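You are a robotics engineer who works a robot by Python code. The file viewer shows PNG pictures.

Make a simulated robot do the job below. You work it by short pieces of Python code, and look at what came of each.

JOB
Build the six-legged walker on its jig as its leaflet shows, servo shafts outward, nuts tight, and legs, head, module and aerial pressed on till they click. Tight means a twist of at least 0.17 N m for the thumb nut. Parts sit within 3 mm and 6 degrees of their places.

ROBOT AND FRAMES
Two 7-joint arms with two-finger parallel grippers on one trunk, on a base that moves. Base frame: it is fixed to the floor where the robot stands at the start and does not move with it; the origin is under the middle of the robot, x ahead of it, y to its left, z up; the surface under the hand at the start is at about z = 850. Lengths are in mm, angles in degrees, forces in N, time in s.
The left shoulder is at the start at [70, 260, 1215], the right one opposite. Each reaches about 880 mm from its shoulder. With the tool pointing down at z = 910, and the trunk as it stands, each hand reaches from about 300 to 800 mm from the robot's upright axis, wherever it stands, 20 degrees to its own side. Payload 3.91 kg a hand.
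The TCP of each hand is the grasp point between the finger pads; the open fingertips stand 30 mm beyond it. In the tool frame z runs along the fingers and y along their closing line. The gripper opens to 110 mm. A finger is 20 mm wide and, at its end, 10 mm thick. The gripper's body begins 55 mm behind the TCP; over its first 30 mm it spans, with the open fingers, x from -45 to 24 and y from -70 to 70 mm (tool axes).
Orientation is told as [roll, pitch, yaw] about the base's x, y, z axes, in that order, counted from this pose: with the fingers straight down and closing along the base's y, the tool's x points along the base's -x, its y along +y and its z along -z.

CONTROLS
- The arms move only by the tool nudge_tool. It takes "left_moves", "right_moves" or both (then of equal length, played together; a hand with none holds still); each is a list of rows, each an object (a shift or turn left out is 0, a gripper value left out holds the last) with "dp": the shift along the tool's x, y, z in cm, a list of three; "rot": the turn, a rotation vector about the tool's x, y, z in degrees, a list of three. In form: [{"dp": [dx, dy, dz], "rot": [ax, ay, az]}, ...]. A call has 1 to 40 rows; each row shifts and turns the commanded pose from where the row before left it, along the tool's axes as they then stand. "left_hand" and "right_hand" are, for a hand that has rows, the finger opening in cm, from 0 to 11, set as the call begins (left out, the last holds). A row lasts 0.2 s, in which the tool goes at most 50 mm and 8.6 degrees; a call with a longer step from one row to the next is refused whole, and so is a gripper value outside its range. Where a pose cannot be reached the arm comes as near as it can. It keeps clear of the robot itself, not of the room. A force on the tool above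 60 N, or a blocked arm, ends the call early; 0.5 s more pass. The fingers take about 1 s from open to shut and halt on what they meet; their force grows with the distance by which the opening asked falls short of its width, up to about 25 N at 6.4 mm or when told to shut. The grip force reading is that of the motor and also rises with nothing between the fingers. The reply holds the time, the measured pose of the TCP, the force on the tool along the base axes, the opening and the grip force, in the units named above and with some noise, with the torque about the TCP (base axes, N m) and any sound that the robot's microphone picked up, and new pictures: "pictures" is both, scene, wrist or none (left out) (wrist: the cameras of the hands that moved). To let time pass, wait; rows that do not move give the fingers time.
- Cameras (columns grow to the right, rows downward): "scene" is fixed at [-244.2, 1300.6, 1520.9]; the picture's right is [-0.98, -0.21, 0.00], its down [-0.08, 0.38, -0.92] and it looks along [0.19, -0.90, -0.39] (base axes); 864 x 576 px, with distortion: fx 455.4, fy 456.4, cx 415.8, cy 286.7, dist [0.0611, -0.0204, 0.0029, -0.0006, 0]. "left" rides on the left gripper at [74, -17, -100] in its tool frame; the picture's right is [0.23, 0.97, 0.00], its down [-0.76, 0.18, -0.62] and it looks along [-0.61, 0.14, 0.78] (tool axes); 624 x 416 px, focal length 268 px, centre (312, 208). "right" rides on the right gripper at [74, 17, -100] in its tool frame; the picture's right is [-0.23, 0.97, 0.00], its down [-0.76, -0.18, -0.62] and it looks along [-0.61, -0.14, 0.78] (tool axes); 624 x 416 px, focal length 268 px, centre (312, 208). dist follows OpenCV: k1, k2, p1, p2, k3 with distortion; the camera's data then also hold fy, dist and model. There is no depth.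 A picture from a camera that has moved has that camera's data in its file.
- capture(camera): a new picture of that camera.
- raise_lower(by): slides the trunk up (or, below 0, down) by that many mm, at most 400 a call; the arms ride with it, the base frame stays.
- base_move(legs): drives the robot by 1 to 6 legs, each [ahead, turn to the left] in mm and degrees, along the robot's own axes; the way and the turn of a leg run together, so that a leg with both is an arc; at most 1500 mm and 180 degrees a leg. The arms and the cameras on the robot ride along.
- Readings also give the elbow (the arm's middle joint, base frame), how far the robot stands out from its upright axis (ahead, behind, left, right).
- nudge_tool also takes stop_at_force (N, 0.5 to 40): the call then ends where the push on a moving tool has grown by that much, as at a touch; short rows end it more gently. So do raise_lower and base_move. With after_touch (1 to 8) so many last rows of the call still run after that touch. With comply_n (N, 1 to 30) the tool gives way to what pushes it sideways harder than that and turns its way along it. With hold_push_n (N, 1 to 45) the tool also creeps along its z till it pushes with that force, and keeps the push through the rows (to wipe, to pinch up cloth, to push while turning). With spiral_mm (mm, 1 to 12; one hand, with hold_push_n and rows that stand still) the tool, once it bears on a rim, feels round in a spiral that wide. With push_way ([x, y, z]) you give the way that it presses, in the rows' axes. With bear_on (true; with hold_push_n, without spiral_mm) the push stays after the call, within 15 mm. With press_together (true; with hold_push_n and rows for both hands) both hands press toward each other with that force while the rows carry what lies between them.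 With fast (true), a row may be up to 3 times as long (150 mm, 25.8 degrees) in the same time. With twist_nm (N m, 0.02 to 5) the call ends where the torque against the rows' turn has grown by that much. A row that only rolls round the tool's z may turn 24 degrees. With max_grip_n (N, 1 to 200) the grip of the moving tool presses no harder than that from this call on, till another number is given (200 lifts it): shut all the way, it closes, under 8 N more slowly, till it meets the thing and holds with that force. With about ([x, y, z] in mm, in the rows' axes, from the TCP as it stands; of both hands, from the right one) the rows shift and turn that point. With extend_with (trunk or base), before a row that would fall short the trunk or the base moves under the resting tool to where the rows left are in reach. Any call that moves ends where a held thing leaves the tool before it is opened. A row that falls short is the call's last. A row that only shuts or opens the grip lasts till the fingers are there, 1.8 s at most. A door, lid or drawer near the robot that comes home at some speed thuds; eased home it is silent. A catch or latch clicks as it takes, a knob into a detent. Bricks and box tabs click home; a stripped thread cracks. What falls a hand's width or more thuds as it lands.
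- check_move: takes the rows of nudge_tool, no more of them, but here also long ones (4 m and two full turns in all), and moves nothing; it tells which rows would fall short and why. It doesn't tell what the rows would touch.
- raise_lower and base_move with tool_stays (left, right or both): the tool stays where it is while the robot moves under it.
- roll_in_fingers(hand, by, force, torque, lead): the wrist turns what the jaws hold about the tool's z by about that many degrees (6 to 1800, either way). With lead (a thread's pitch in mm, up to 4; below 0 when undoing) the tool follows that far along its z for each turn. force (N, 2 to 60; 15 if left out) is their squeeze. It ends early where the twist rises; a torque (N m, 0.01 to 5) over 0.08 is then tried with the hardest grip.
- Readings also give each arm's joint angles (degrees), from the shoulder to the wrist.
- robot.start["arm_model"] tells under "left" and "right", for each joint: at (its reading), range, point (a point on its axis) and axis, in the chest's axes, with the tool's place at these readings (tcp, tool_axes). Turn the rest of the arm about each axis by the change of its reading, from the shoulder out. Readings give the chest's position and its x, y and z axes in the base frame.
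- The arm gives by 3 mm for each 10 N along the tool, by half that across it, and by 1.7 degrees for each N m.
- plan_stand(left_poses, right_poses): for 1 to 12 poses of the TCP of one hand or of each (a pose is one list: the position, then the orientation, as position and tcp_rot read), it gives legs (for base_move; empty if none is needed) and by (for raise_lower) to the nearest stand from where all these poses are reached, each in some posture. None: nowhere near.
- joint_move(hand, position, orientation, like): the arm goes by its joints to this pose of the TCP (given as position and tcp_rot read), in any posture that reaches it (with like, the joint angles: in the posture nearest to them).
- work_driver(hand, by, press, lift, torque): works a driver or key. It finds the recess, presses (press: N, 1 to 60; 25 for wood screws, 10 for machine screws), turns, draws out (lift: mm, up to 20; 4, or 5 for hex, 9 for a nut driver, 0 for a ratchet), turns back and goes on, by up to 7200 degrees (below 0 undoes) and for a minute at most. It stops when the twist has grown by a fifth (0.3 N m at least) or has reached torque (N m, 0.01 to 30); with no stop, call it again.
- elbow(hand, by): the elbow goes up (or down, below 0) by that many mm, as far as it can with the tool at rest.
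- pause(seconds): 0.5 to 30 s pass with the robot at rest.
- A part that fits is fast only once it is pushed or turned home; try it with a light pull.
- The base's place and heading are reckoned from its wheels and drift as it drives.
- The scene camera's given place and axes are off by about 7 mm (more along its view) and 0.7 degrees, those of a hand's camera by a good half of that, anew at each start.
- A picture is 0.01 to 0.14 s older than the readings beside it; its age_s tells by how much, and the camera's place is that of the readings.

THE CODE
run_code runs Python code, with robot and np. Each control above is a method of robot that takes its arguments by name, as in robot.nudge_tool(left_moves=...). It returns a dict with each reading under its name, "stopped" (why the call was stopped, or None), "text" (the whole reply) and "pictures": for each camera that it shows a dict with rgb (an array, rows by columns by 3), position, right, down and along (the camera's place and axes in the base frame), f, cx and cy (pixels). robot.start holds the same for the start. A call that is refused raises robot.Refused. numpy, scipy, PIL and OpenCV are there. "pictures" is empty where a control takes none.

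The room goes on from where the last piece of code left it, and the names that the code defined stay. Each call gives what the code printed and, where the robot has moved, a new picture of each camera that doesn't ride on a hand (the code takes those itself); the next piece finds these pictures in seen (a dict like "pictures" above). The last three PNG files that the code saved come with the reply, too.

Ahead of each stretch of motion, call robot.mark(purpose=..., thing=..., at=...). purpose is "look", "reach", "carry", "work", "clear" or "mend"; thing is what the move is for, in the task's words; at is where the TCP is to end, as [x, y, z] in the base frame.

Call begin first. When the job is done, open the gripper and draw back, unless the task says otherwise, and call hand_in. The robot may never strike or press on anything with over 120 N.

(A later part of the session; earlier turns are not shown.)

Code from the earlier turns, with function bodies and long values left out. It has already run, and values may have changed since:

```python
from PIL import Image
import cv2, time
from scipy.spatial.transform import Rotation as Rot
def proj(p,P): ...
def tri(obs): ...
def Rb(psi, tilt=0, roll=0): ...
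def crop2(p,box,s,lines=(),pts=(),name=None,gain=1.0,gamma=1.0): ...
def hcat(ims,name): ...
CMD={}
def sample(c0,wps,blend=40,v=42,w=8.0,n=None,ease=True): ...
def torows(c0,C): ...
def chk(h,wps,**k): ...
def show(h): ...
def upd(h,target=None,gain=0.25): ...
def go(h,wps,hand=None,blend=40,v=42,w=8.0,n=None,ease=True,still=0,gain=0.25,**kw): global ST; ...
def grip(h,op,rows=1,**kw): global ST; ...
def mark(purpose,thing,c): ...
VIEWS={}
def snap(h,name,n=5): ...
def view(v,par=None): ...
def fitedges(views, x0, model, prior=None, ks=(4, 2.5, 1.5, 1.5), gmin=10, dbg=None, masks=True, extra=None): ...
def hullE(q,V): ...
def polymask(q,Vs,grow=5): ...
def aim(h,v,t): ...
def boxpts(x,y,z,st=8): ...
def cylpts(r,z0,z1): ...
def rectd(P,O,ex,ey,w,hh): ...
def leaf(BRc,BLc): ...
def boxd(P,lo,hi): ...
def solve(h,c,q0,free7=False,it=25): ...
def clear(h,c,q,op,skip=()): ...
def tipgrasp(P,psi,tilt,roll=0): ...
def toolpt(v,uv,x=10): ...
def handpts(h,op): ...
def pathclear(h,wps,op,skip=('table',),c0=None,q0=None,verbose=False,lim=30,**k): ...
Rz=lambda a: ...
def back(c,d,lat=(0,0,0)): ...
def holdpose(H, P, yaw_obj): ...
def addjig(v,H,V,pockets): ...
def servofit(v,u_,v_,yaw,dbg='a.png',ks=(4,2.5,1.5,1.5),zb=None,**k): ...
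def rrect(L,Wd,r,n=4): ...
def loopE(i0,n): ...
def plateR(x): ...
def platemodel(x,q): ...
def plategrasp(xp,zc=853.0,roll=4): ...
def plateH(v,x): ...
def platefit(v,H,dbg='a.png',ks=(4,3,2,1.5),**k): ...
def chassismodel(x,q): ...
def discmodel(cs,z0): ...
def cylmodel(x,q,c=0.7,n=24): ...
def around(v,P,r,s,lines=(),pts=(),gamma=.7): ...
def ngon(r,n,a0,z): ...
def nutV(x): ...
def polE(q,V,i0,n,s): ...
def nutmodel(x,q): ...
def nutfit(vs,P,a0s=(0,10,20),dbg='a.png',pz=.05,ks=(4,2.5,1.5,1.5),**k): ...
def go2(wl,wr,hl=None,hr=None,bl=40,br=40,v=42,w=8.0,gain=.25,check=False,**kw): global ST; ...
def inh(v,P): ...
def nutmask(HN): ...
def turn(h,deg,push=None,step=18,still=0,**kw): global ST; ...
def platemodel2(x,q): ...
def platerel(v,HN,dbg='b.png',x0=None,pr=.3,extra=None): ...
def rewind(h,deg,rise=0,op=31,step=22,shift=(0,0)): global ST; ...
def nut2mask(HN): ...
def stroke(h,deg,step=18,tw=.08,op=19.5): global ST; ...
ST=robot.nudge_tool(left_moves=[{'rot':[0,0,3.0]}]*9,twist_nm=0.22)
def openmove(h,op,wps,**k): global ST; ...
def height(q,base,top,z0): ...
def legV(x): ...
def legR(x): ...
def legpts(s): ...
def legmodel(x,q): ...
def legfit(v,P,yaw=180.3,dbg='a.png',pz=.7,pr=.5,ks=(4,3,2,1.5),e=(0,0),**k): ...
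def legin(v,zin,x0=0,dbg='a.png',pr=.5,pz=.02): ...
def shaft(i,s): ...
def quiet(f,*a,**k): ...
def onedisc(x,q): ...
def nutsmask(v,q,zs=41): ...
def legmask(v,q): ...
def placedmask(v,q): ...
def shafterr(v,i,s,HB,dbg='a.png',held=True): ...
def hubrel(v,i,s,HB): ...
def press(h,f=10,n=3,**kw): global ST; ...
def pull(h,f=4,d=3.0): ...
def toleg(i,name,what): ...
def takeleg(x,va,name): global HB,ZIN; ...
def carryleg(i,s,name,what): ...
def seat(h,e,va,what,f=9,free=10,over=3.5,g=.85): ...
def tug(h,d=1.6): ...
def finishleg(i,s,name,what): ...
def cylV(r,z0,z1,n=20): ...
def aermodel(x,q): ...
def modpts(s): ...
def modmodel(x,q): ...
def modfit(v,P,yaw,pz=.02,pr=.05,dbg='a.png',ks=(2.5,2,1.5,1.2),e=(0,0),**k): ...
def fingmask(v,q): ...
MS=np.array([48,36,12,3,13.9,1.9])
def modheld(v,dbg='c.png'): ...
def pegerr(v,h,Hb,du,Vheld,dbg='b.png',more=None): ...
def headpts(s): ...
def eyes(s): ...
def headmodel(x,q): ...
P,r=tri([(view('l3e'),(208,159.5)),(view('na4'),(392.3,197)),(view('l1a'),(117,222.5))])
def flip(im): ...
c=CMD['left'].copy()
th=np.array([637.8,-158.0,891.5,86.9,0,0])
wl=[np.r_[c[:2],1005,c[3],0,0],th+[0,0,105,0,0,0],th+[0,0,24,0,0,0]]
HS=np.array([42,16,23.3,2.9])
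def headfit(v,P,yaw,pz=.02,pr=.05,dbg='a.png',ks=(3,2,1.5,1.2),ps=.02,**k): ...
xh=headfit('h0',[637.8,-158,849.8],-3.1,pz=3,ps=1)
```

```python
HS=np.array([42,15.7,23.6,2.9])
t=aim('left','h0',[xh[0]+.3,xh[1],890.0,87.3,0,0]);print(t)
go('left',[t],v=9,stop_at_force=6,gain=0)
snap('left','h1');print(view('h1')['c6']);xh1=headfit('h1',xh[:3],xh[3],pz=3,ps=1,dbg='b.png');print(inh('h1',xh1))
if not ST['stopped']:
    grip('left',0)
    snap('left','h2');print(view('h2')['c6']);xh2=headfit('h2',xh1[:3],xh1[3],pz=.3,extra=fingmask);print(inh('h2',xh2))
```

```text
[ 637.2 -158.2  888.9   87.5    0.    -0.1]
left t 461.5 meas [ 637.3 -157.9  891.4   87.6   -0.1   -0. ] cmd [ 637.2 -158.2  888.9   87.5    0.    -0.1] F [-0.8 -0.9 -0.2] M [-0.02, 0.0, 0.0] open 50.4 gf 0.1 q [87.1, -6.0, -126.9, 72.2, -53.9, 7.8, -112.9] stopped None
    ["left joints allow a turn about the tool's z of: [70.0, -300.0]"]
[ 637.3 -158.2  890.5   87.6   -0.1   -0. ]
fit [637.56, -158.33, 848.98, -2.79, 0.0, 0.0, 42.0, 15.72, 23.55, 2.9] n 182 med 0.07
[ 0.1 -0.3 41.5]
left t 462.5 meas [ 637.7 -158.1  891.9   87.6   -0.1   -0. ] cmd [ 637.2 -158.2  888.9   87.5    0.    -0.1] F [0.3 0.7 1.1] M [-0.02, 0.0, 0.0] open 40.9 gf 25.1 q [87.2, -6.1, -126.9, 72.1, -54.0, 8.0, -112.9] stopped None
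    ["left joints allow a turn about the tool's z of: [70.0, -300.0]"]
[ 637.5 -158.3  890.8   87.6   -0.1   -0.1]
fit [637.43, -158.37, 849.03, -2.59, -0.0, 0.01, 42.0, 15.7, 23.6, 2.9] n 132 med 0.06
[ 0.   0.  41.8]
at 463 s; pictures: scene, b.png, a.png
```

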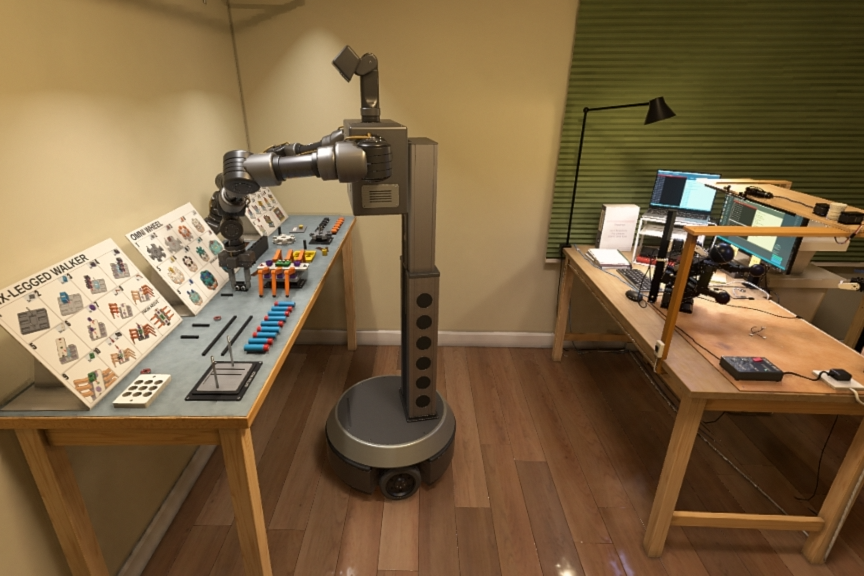

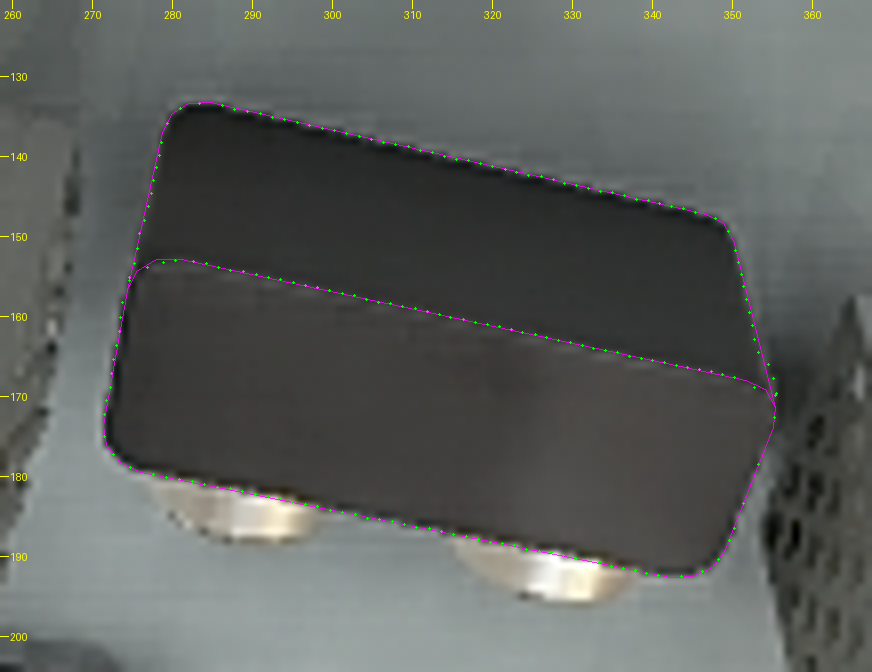

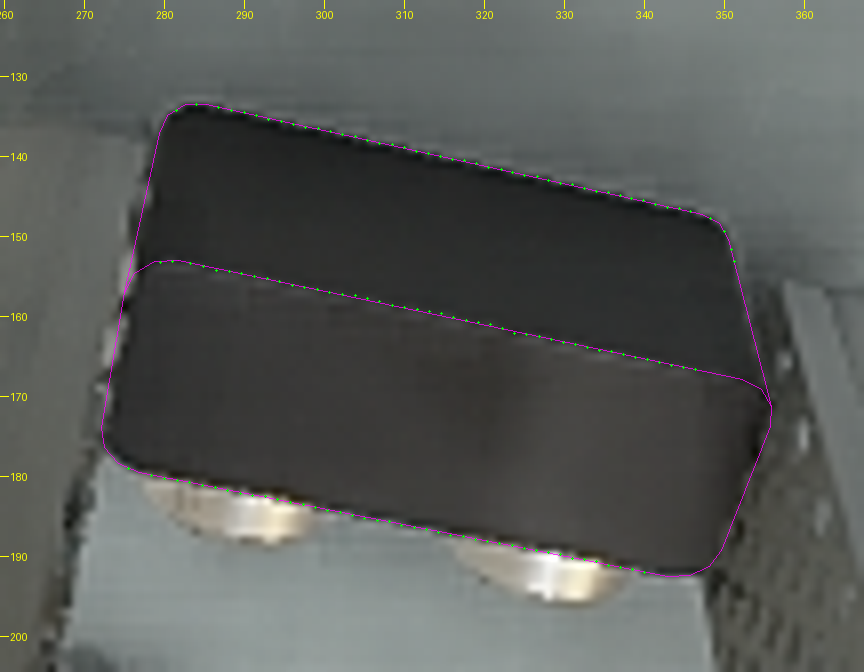

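```python
HH=np.array([0.05,0.05,41.6])
S=np.array([502.6-78,-223.0-.55]);c=CMD['left'].copy()
wl=[np.r_[c[:2],1012,c[3:]],[S[0]+14,S[1]+4,1010,175,0,0],[*S,990,180.5,0,0],[*S,981,180.5,0,0]]
r=chk('left',wl+[[*S,962,180.5,0,0]],blend=[50,25,5,1]);q=pathclear('left',wl,41,lim=40,blend=[50,25,5])
if 'every row' in r['text']:
    mark('carry','head',[*S,963.5])
    go('left',wl,blend=[50,25,5])
    VH=[np.array([[x,y,z] for x in(-14,8) for y in(-21,21) for z in(-24,0)])+HH]
    def modmask(v,q): return polymask(q,[modpts(MS)@Rz(.6).T+[502.4,-223,922]],grow=9)
    def headheld(v,dbg='c.png'):
        c6=view(v)['c6'];P=c6[:3]+Rb(*c6[3:])@HH
        x=headfit(v,P,c6[3]-90.2,pz=.3,pr=1,extra=fingmask,dbg=dbg);print('in hand',inh(v,x).round(2).tolist(),'dyaw',round(x[3]-c6[3]+90,2));return x
    snap('left','h3');print(view('h3')['c6']);x=headheld('h3');e=pegerr('h3','left',HH,-78,VH,more=modmask)
    Image.fromarray(VIEWS['h3']['rgb']).resize((1248,832),Image.BICUBIC).save('a.png')
```

```text
17 every row is in reach
n 25 err 0.0 margin 13 qend [  95.  -10. -114.  122.  -66.   -9.   27.] {}
left t 466.4 meas [ 424.6 -223.3  982.2  180.3   -0.2   -0.1] cmd [ 424.6 -223.5  981.3  180.4   -0.1   -0. ] F [-0.2 -0.5 -0.8] M [0.01, -0.01, -0.04] open 40.9 gf 25.0 q [93.4, -9.5, -112.4, 122.3, -68.6, -9.3, 27.6] stopped None
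    ["left joints allow a turn about the tool's z of: [200.0, -140.0]"]
[ 424.5 -223.6  981.9  180.4   -0.2   -0.1]
fit [424.75, -223.73, 940.34, 89.99, -0.54, 0.07, 42.0, 15.7, 23.6, 2.9] n 130 med 0.06
in hand [0.17, 0.06, 41.57] dyaw -0.4
plate [503.01, -223.28, 920.98, 0.33, -0.04, 0.0] err [-0.37, 0.01, 19.33]
at 466 s; pictures: scene, c.png, b.png, a.png
```

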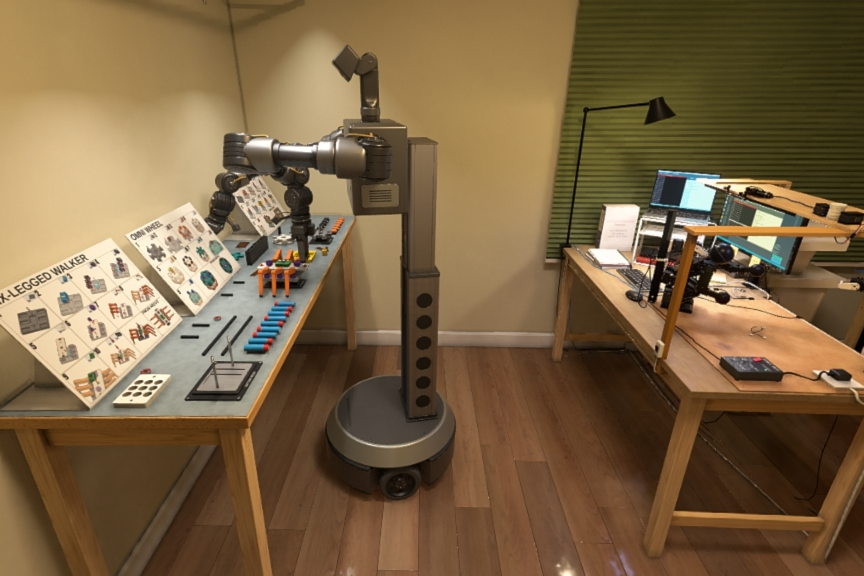

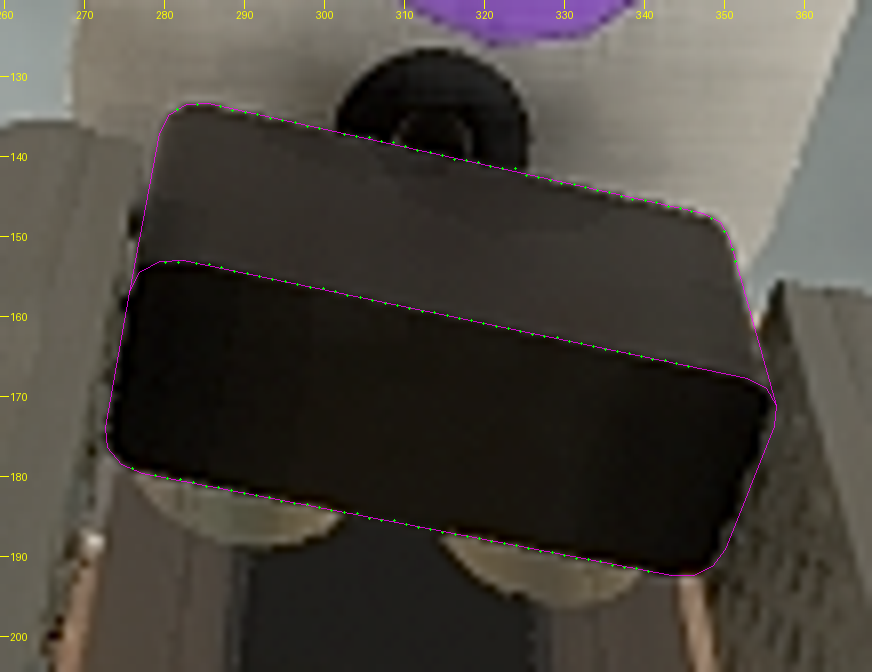

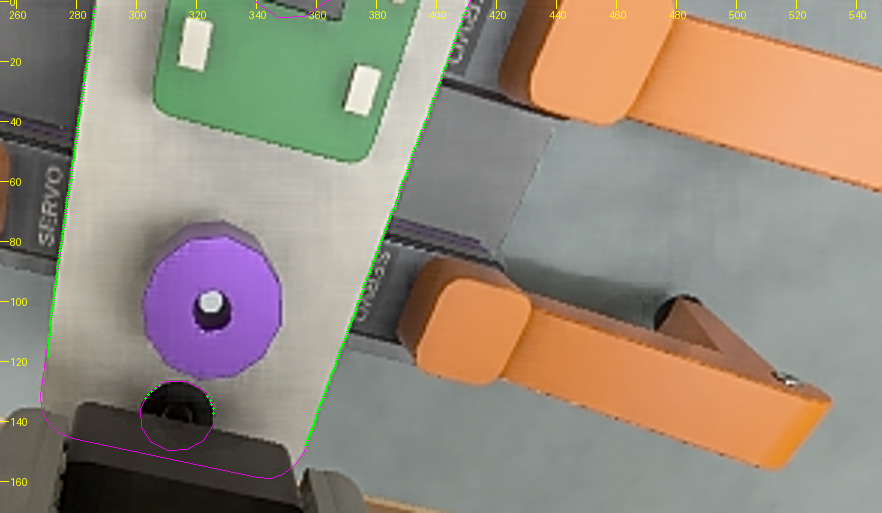

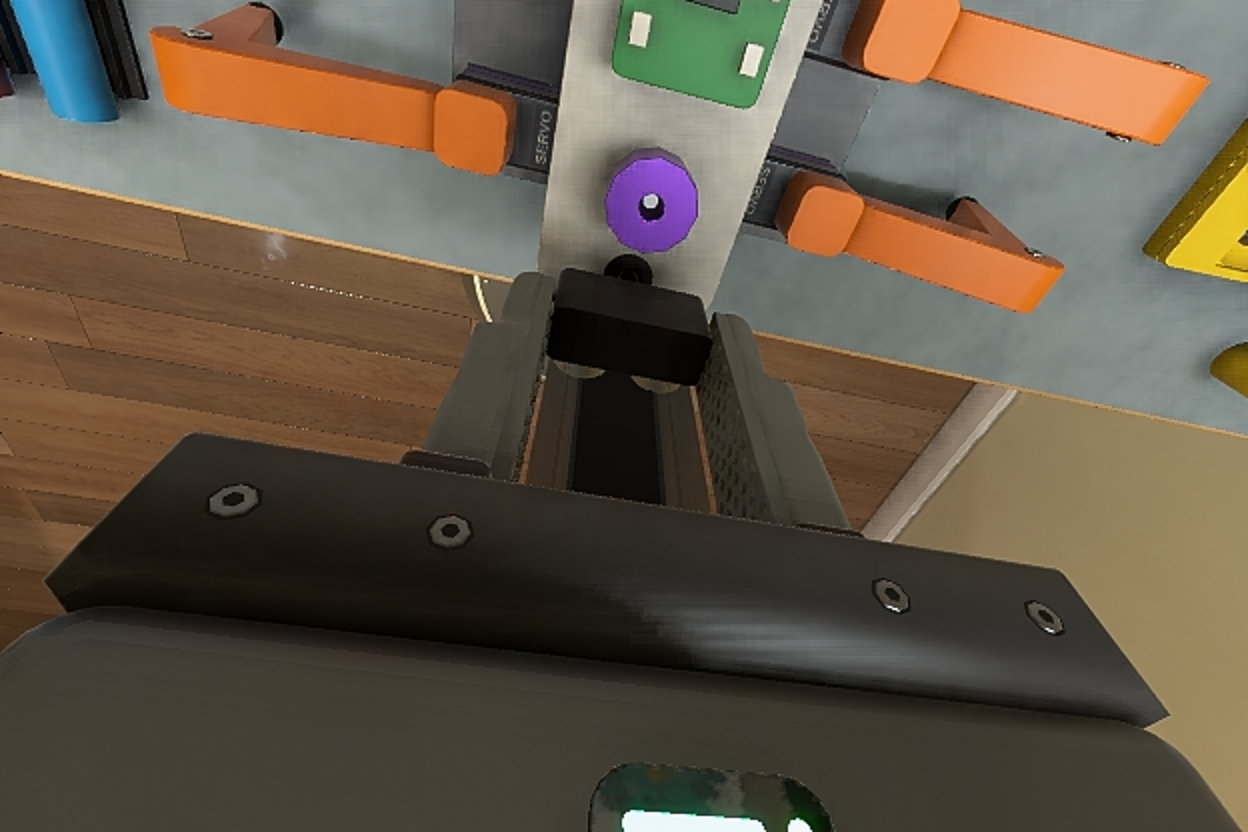

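```python
ok=seat('left',e+[.1,0,0],'h3','head',f=9,free=8,over=4);print(ok)
snap('left','h4');print(view('h4')['c6']);x=headheld('h4');e=pegerr('h4','left',HH,-78,VH,more=modmask)
```

```text
shift [ 0.2 -0.1]
left t 468.2 meas [ 425.9 -223.3  965.2  180.2   -0.1   -0.1] cmd [ 425.9 -223.3  965.2  180.2   -0.1   -0.1] F [ 0.8 -0.1 -3.4] M [0.01, 0.03, 0.0] open 40.9 gf 25.2 q [91.2, -9.6, -114.1, 120.5, -68.2, -11.2, 25.9] stopped stopped in row 6 (left hand): the force on the tool changed by as much as was asked; the commanded pose now lies on the row's line, as far along as the tool got
    ["left joints allow a turn about the tool's z of: [200.0, -140.0]", "stopped in row 6 (left hand): the force on the tool changed by as much as was asked; the commanded pose now lies on the row's line, as far along as the tool got"]
False
[ 425.7 -223.6  964.9  180.2   -0.1   -0.1]
fit [426.06, -223.62, 923.4, 90.08, -0.15, 0.01, 42.0, 15.7, 23.6, 2.9] n 127 med 0.07
in hand [0.22, -0.03, 41.55] dyaw -0.15
plate [502.6, -223.23, 920.59, 0.25, -0.01, 0.0] err [1.29, -0.13, 2.76]
at 468 s; pictures: scene, c.png, b.png
```

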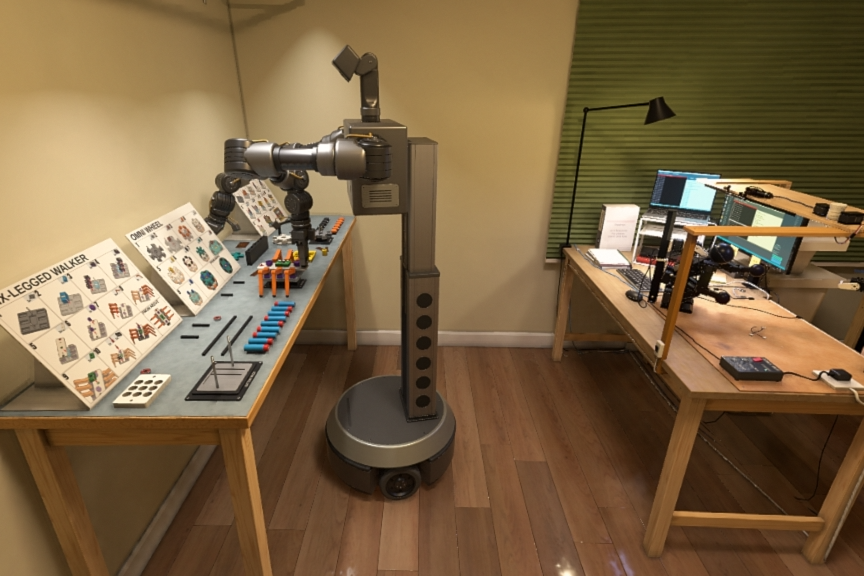

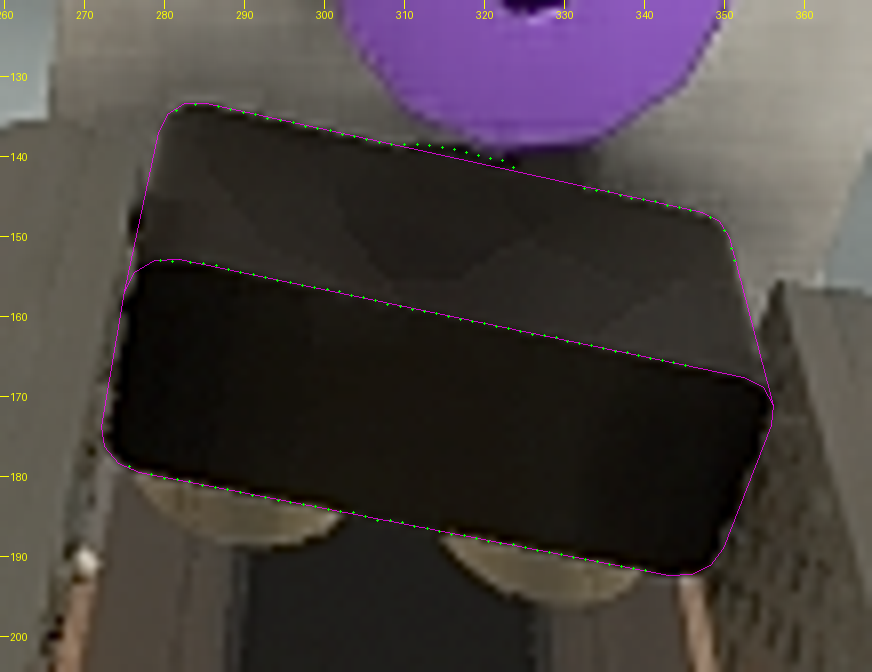

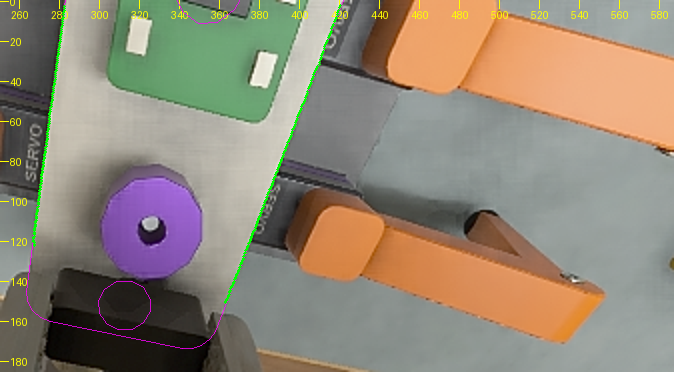

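```python
c=CMD['left'].copy()
go('left',[c+[0,0,-9,0,0,0]],v=2.2,ease=False,stop_at_force=20,gain=0)
snap('left','h5');print(view('h5')['c6']);x=headheld('h5');e=pegerr('h5','left',HH,-78,VH,more=modmask)
```

```text
left t 469.6 meas [ 424.9 -222.9  963.9  180.4   -0.3   -0.1] cmd [ 424.9 -222.9  963.9  180.4   -0.3   -0.1] F [ 0.1  1.5 14.7] M [0.1, -0.02, 0.01] open 40.9 gf 25.2 q [90.8, -9.7, -114.4, 120.1, -68.3, -11.6, 25.6] stopped None
    ["left joints allow a turn about the tool's z of: [200.0, -140.0]", 'heard: snap']
[ 424.9 -223.3  963.8  180.3   -0.3   -0.1]
fit [425.26, -223.24, 922.22, 90.28, -0.02, -0.06, 42.0, 15.7, 23.6, 2.9] n 132 med 0.05
in hand [0.16, -0.1, 41.58] dyaw -0.06
plate [502.58, -222.72, 921.95, 0.41, -0.05, 0.0] err [0.58, -0.11, 0.25]
at 470 s; pictures: scene, c.png, b.png
```

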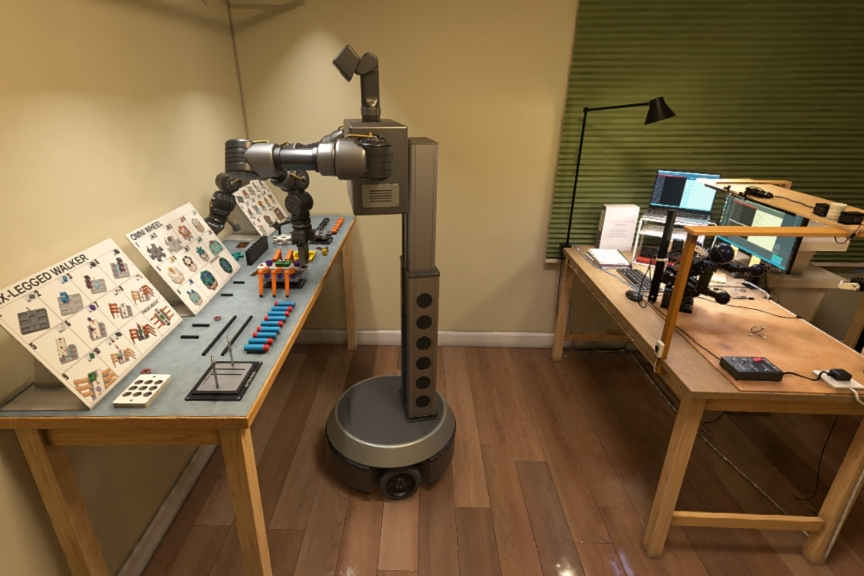

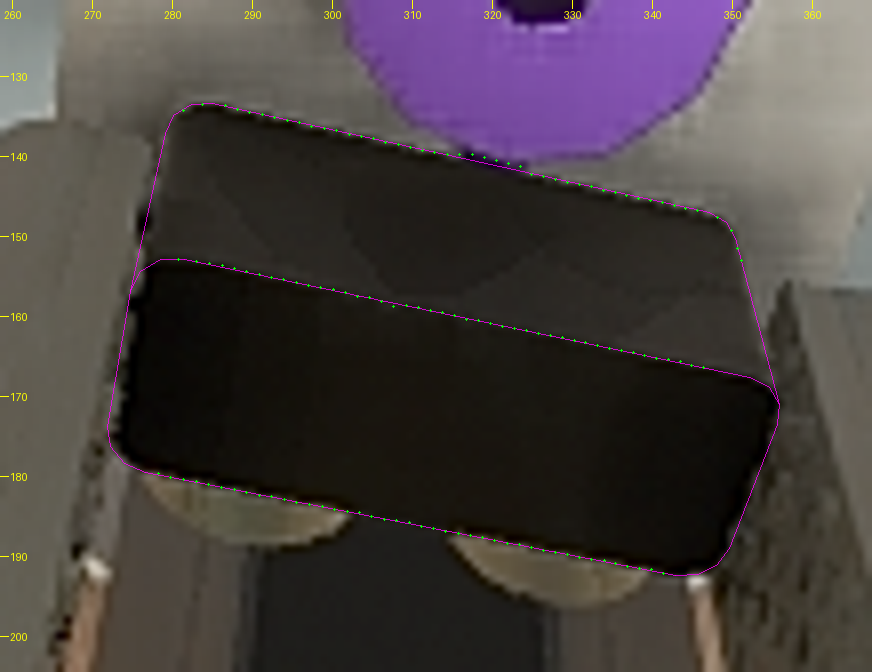

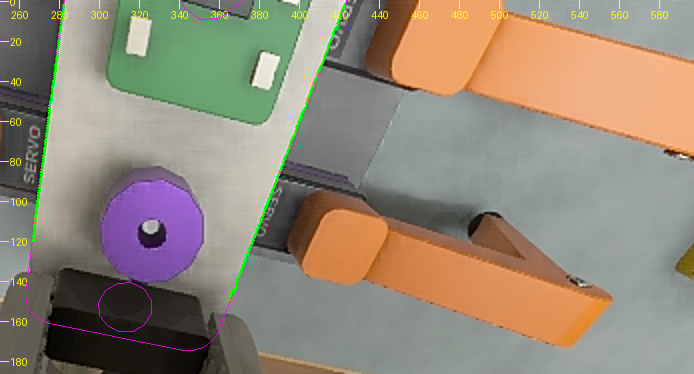

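```python
CMD['left'][2]=956.2
c=CMD['left'].copy()
ST=robot.nudge_tool(left_moves=torows(c,sample(c,[c+[0,0,7.8,0,0,0]],n=2,ease=False))+[{'dp':[0,0,0]}]*2);CMD['left']=c+[0,0,7.8,0,0,0];show('left');print(ST['left_mean force'])
snap('left','h6');x=headheld('h6');e=pegerr('h6','left',HH,-78,VH,more=modmask)
c=CMD['left'].copy()
wl=[np.r_[c[:2],1025,c[3],0,0],[490,20,1110,262,22,0]]
chk('left',wl,blend=35);q=pathclear('left',wl,60,lim=60,blend=35)
```

```text
left t 470.5 meas [ 425.  -223.4  965.4  180.4   -0.2   -0. ] cmd [ 424.9 -222.9  964.   180.4   -0.3   -0.1] F [ 0.8  0.3 -2.9] M [0.03, -0.01, 0.03] open 40.9 gf 25.3 q [91.1, -9.6, -114.0, 120.5, -68.4, -11.3, 25.9] stopped None
    ["left joints allow a turn about the tool's z of: [200.0, -140.0]"]
[0.5, 0.31, -3.35]
fit [425.48, -223.41, 922.98, 90.28, -0.06, 0.01, 42.0, 15.7, 23.6, 2.9] n 131 med 0.05
in hand [0.16, -0.1, 41.57] dyaw -0.07
plate [502.6, -222.84, 921.81, 0.55, 0.05, 0.0] err [0.76, 0.02, 1.14]
14 every row is in reach
n 23 err 0.0 margin 13 qend [ 104.   49. -103.  124.  -64.   18.   58.] {}
at 471 s; pictures: scene, c.png, b.png
```

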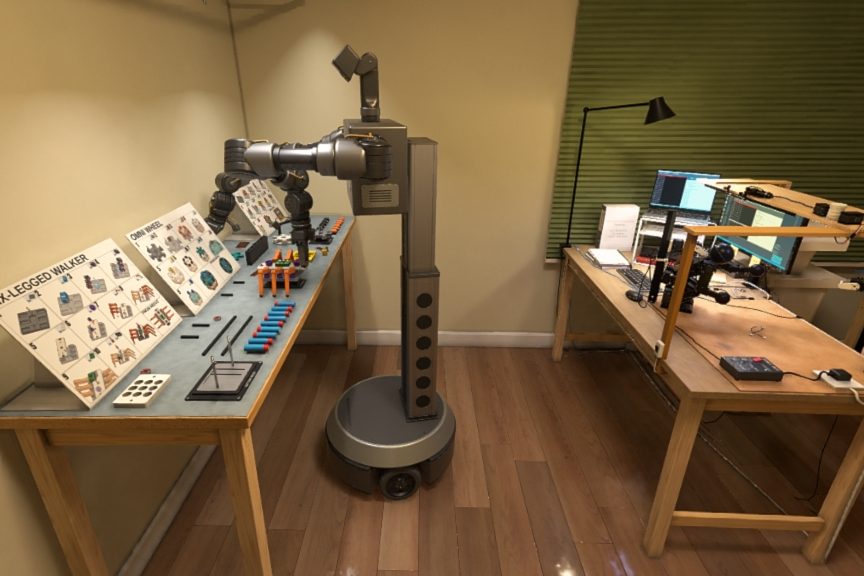

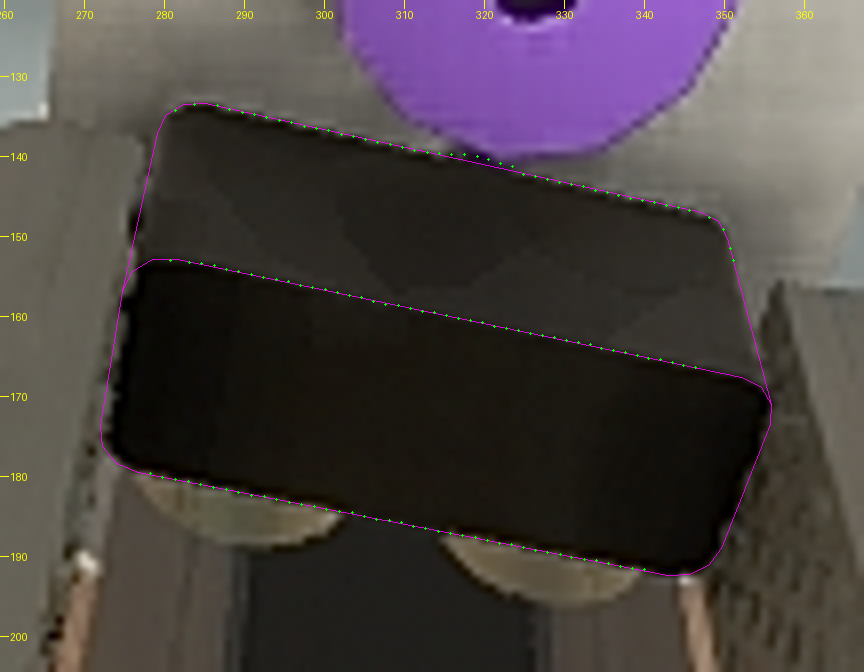

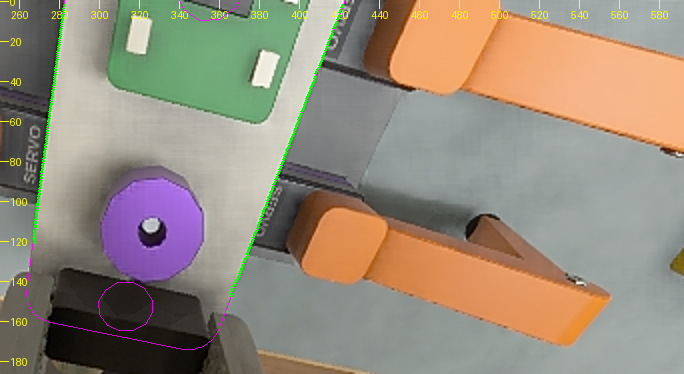

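```python
mark('clear','head',wl[-1])
openmove('left',62,wl,blend=35)
snap('left','f0');Image.fromarray(VIEWS['f0']['rgb']).resize((1248,832),Image.BICUBIC).save('b.png')
snap('right','a1');print(view('a1')['c6'])
AS=[9.0,15.7,2.75,49.6]
xa=fitedges(['a1'],np.r_[910,-486.3,850.5,AS],aermodel,[5,5,.02,1,1,1,2],dbg='a.png')
xa3=fitedges(['a1'],np.r_[910,-486.3,850.5,AS],aermodel,[5,5,5,.01,1,1,2])
```

```text
left t 474.3 meas [ 488.3   19.6 1111.7  262.1   22.    -0. ] cmd [ 489.6   19.9 1110.4  262.    22.     0. ] F [-0.3 -0.  -0.3] M [0.03, -0.03, 0.0] open 62.1 gf 0.0 q [103.0, 48.7, -102.2, 123.9, -64.7, 17.9, 58.5] stopped None
    ["left joints allow a turn about the tool's z of: [230.0, -110.0]"]
[ 884.2 -486.6  919.1    5.2   26.    -0.2]
fit [910.09, -486.12, 850.5, 8.87, 15.49, 2.74, 49.14] n 111 med 0.1
fit [911.82, -486.2, 848.94, 9.0, 15.65, 2.78, 49.75] n 111 med 0.1
at 474 s; pictures: scene, b.png, a.png
```

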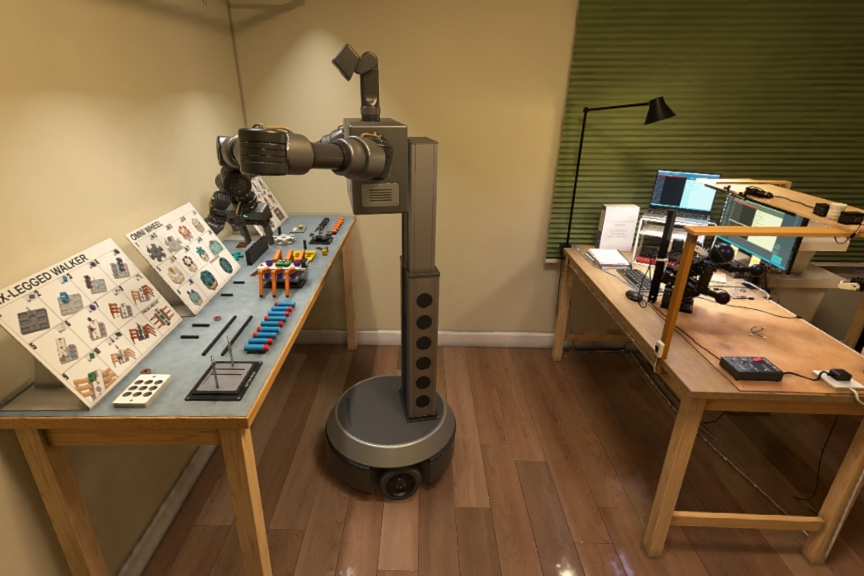

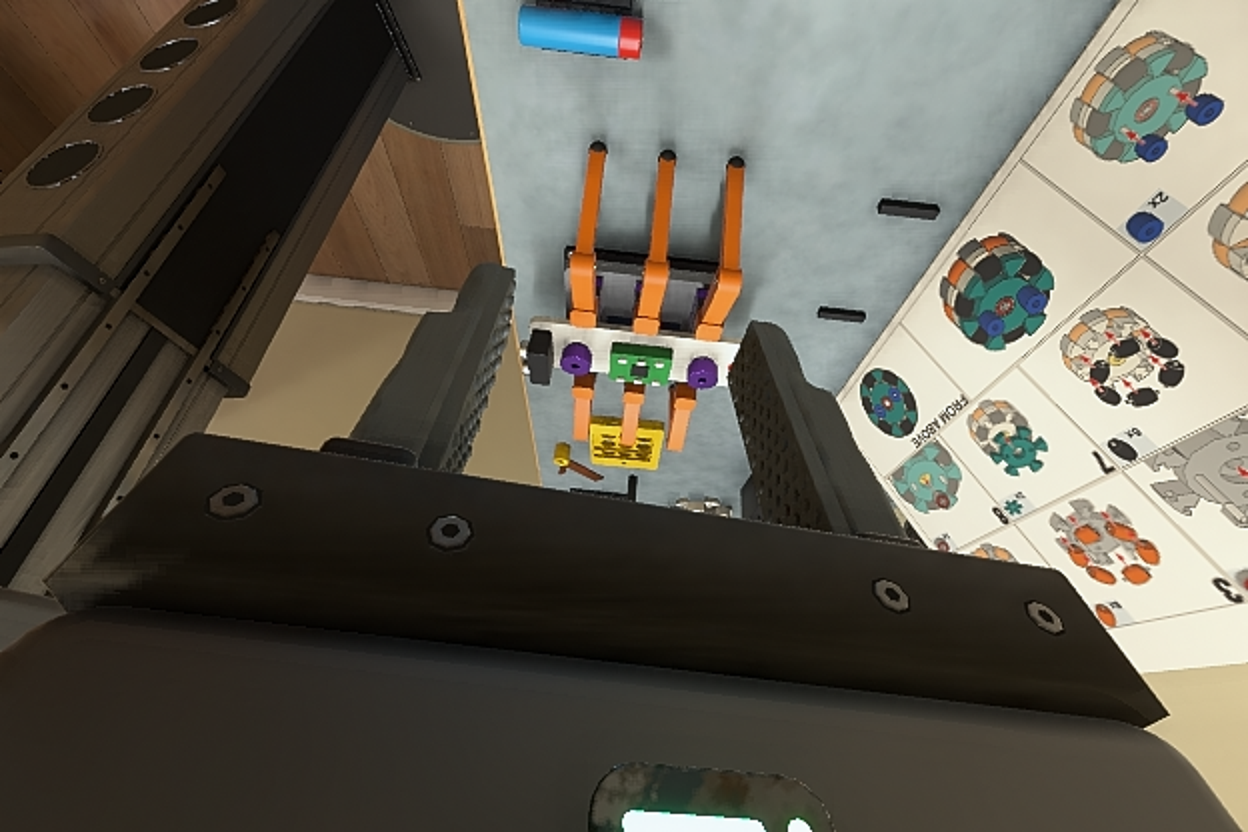

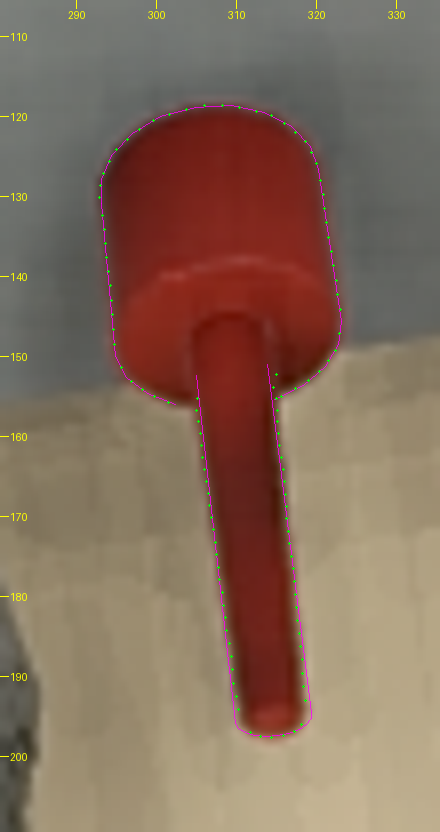

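```python
AER=np.array([911.0,-486.15,849.9])
ga=tipgrasp(AER+[1.8,.15,7],5,26);t=aim('right','a1',ga);print(ga,t)
mark('reach','aerial',ga)
go('right',[t],v=9,stop_at_force=5,gain=0)
snap('right','a2');print(view('a2')['c6'])
AS=[8.93,15.6,2.76,49.5]
xa=fitedges(['a2'],np.r_[AER,AS],aermodel,[5,5,5,.01,1,1,2],dbg='a.png',extra=fingmask);print(inh('a2',xa))
xb=fitedges(['a2'],np.r_[AER,AS],aermodel,[5,5,.01,1,1,1,2],extra=fingmask);print(inh('a2',xb))
Image.fromarray(VIEWS['a2']['rgb']).resize((1248,832),Image.BICUBIC).save('b.png')
```

```text
[ 899.7 -487.1  883.9    5.    26.     0. ] [ 899.8 -488.3  883.3    4.9   26.     0.1]
right t 476.6 meas [ 898.9 -487.   884.3    5.2   25.9   -0.3] cmd [ 899.8 -488.3  883.3    4.9   26.     0.1] F [-0.1  0.5 -0.8] M [0.01, 0.01, -0.02] open 33.6 gf 0.0 q [71.8, 28.9, -98.4, 50.1, -43.3, -13.3, 115.9] stopped None
    ["right joints allow a turn about the tool's z of: [320.0, -320.0]"]
[ 899.4 -487.2  883.7    5.1   26.    -0.2]
fit [909.9, -486.8, 850.37, 8.93, 15.53, 2.8, 49.5] n 139 med 0.17
[ 5.1 -0.6 34.6]
fit [910.54, -486.83, 849.9, 8.99, 15.6, 2.82, 49.5] n 137 med 0.18
[ 4.8 -0.7 35.3]
at 477 s; pictures: scene, a.png, b.png
```

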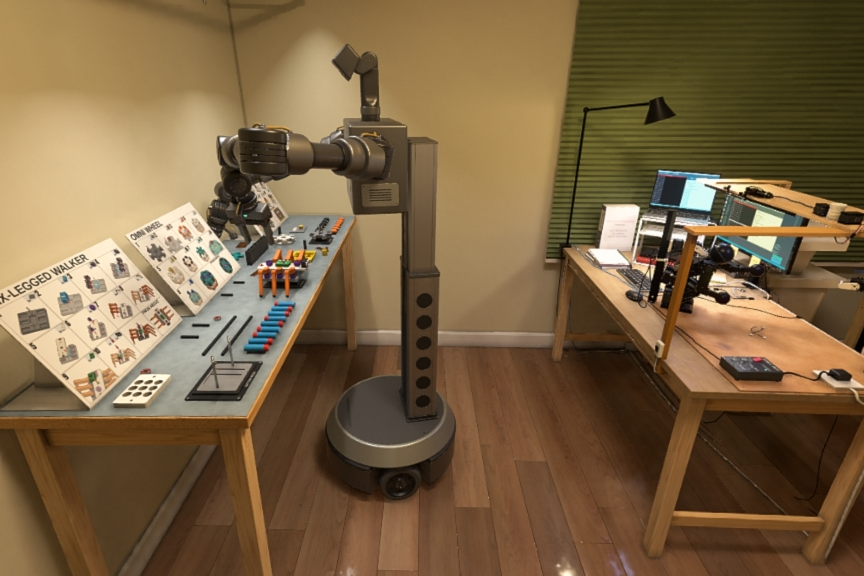

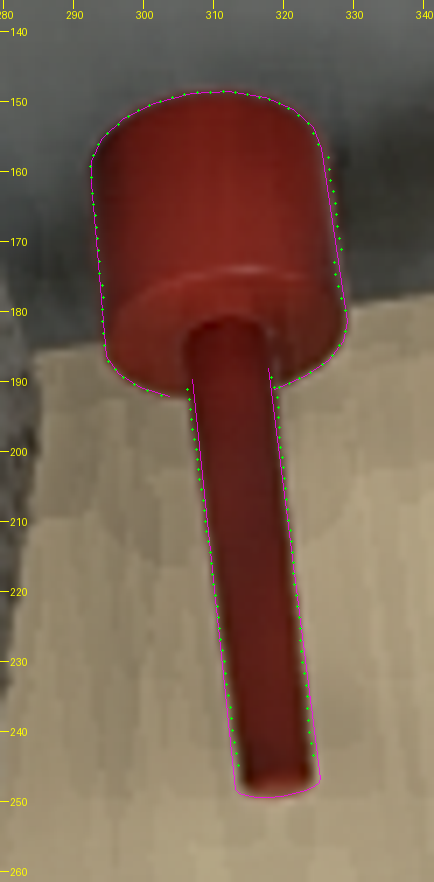

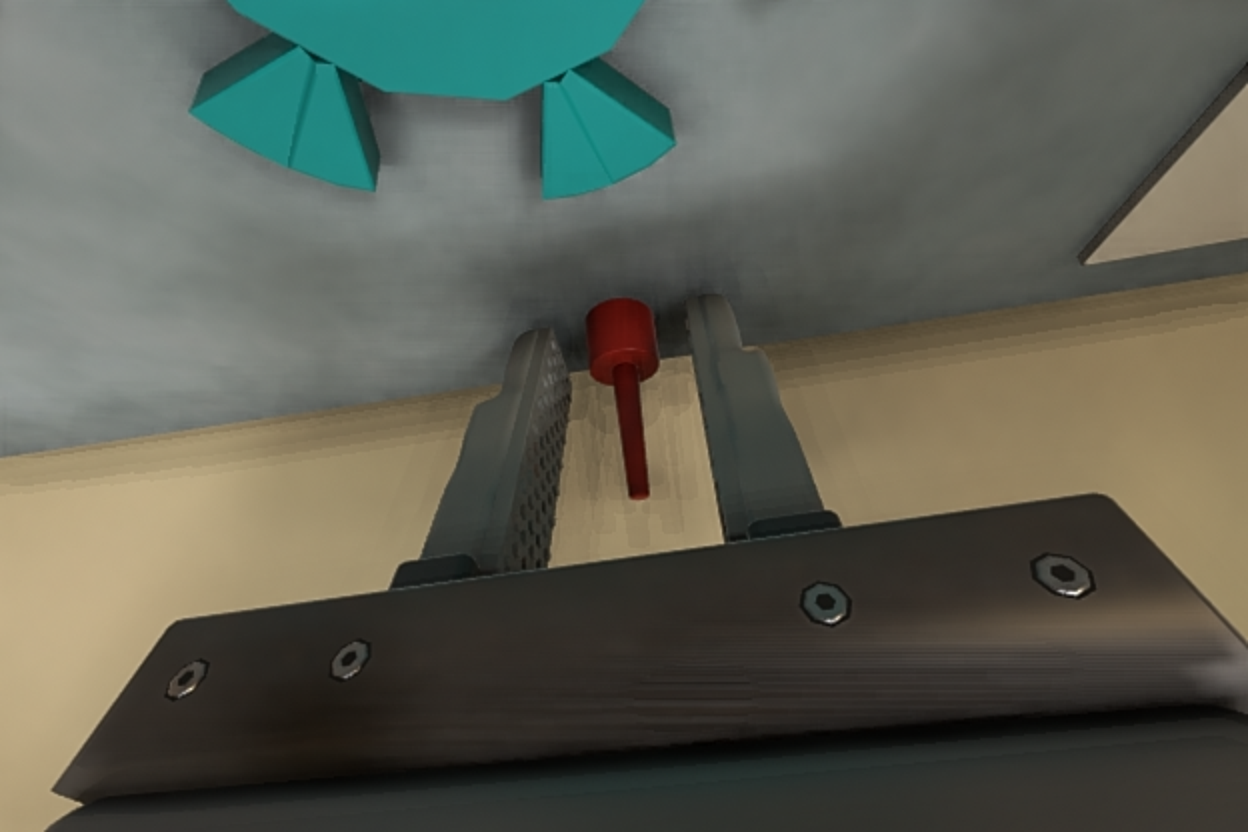

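```python
def aerV(s):
    rb,hb,r1,r2,hm=s
    return np.vstack([cylV(rb,0,hb),ngon(r1,20,0,hb+3),ngon(r2,20,0,hm)])
def aermodel2(x,q):
    V=aerV(x[5:10])@Rot.from_rotvec([x[3],x[4],0],degrees=True).as_matrix().T+x[:3]
    if q is None:return V,None
    E=[(int(a),int(b)) for a,b in hullE(q,V[:40])]
    uv=proj(q,V);mast=cv2.convexHull(uv[40:].astype(np.float32))
    E=[e for e in E if cv2.pointPolygonTest(mast,tuple(map(float,(uv[e[0]]+uv[e[1]])/2)),True)<-1.5]
    E+=[(int(a)+40,int(b)+40) for a,b in hullE(q,V[40:]) if a>=20 or b>=20]
    return V,E
x=fitedges(['a2'],np.r_[910.5,-486.8,850,0,0,9,15.7,3,2.4,49.6],aermodel2,[5,5,5,.02,.02,.005,1,1,1,2],extra=fingmask);AS=x[5:10].copy();print(inh('a2',x));xa=x
x=fitedges(['a1'],np.r_[910.5,-486.2,850,0,0,AS],aermodel2,[5,5,5,.02,.02,.005,.01,.01,.01,.01])
grip('right',0)
snap('right','a3');print(view('a3')['c6'])
x=fitedges(['a3'],np.r_[xa[:3]+[0,-.5,0],0,0,AS],aermodel2,[5,5,.05,3,3,.005,.01,.01,.01,.01],dbg='a.png',extra=fingmask)
c6=view('a3')['c6'];HA=inh('a3',x);AX=Rb(*c6[3:]).T@Rot.from_rotvec([x[3],x[4],0],degrees=True).as_matrix()[:,2];print(HA,AX.round(3).tolist(),np.degrees(np.arctan2(-AX[0],-AX[2])))
c=CMD['right'].copy()
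pa=np.array([502.5+78,-223+.55,922.]);ang=[180,26,0]
tp=np.r_[pa-Rb(*ang)@HA,ang];print(tp)
wr=[back(c,40,(0,0,25)),[770,-470,1040,60,26,0],tp+[10,-20,75,-8,0,0],tp+[0,0,30,0,0,0],tp+[0,0,19,0,0,0]]
chk('right',wr+[tp],blend=[30,60,40,5,1]);q=pathclear('right',wr+[tp],18,lim=70,blend=[30,60,40,5,1])
```

```text
fit [910.8, -486.85, 849.71, 0.0, -0.0, 9.0, 15.65, 3.26, 2.4, 49.6] n 138 med 0.06
[ 4.6 -0.8 35.6]
fit [911.25, -486.18, 849.5, 0.0, 0.0, 9.0, 15.65, 3.26, 2.4, 49.6] n 111 med 0.08
right t 477.4 meas [ 899.  -486.9  883.9    5.2   25.9   -0.3] cmd [ 899.8 -488.3  883.3    4.9   26.     0.1] F [-0.3 -0.7 -0.7] M [0.02, -0.05, 0.01] open 17.3 gf 25.0 q [71.8, 28.9, -98.4, 50.0, -43.3, -13.3, 115.9] stopped None
    ["right joints allow a turn about the tool's z of: [320.0, -320.0]"]
[ 899.4 -487.1  883.5    5.1   25.9   -0.2]
fit [911.37, -486.35, 849.71, 0.05, -0.79, 9.0, 15.65, 3.26, 2.4, 49.6] n 90 med 0.06
[ 4.  -0.4 35.6] [-0.425, 0.003, -0.905] 25.152804303664524
[ 592.5 -222.8  955.8  180.    26.     0. ]
27 every row is in reach
n 40 err 0.0 margin 18 qend [  88.    1. -117.   73.  -66.   32.   -5.] {'wall': (15.7, 'fing', 0), 'omni': (62.7, 'fing', 18), 'rack': (37.4, 'cam', 0), 'aer': (0.0, 'fing', 0)}
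at 477 s; pictures: scene, a.png
```

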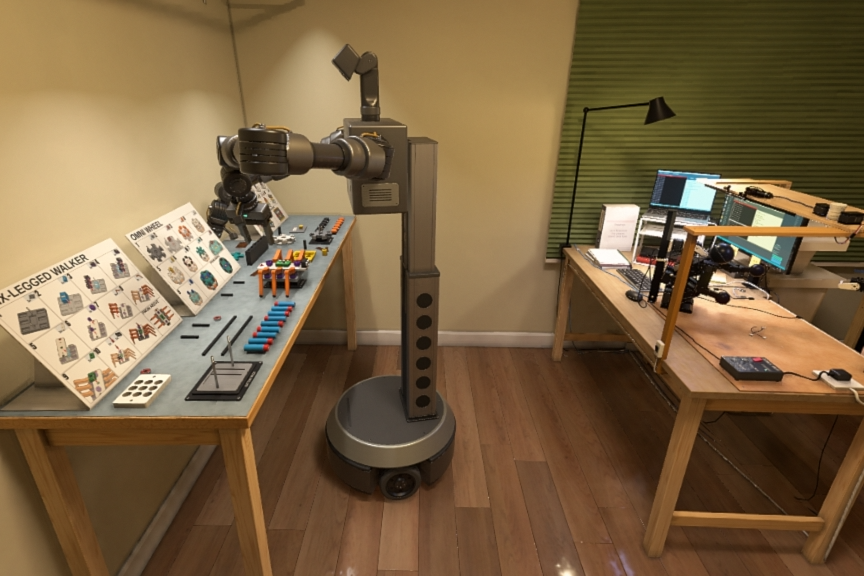

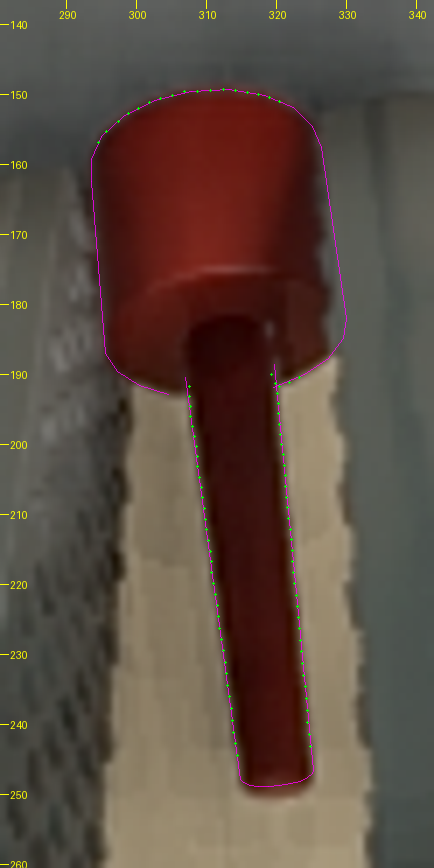

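```python
ang=[180,25.6,0];HA=np.array([4.3,-.2,35.1])
tp=np.r_[pa-Rb(*ang)@HA,ang];print(tp)
wr=[back(c,40,(0,0,25)),[770,-470,1040,60,26,0],tp+[10,-20,75,-8,0,0],tp+[0,0,30,0,0,0],tp+[0,0,19,0,0,0]]
mark('carry','aerial',tp)
C=sample(CMD['right'],wr,[30,60,40,5]);rows=torows(CMD['right'],C)
ST=robot.nudge_tool(right_moves=rows,left_moves=[{'dp':[0,0,0]}]*len(rows),left_hand=11);upd('right',C[-1]);show('right')
snap('right','a4');snap('left','f1');print(view('a4')['c6'],view('f1')['c6'])
VA=[cylV(9,0,16)@Rb(*ang)+HA,cylV(3.3,16,50)@Rb(*ang)+HA]
def aerheld(v,dbg='c.png'):
    c6=view(v)['c6'];P=c6[:3]+Rb(*c6[3:])@HA
    x=fitedges([v],np.r_[P,0,0,AS],aermodel2,[5,5,.05,3,3,.005,.01,.01,.01,.01],dbg=dbg,extra=fingmask,ks=(3,2,1.5));print('in hand',inh(v,x).round(2).tolist());return x
x=aerheld('a4');e=pegerr('a4','right',HA,78,VA,more=modmask)
hcat([Image.fromarray(VIEWS['a4']['rgb']).resize((936,624),Image.BICUBIC),around('f1',pa+[0,0,15],39,8)],'a.png')
```

```text
[ 591.8 -222.6  955.5  180.    25.6    0. ]
right t 483.0 meas [ 591.2 -224.5  975.9  180.4   25.7    0.5] cmd [ 591.6 -223.1  974.9  180.1   25.6    0.1] F [0.2 0.2 0. ] M [-0.0, -0.02, 0.02] open 17.3 gf 25.3 q [92.4, 1.4, -119.2, 77.5, -61.8, 34.1, -0.5] stopped None
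    ["left joints allow a turn about the tool's z of: [230.0, -110.0]", "right joints allow a turn about the tool's z of: [180.0, -190.0]"]
[ 591.4 -224.1  976.   180.3   25.7    0.4] [ 489.1   18.6 1111.3  262.    21.9    0.1]
fit [579.84, -223.56, 942.49, 0.7, 1.47, 9.0, 15.65, 3.26, 2.4, 49.6] n 91 med 0.13
in hand [4.11, -0.39, 35.19]
plate [502.89, -223.42, 922.64, 0.43, -0.0, 0.0] err [-0.84, -0.92, 19.85]
f1 (328, 151, 406, 229) 8
at 483 s; pictures: scene, c.png, b.png, a.png
```

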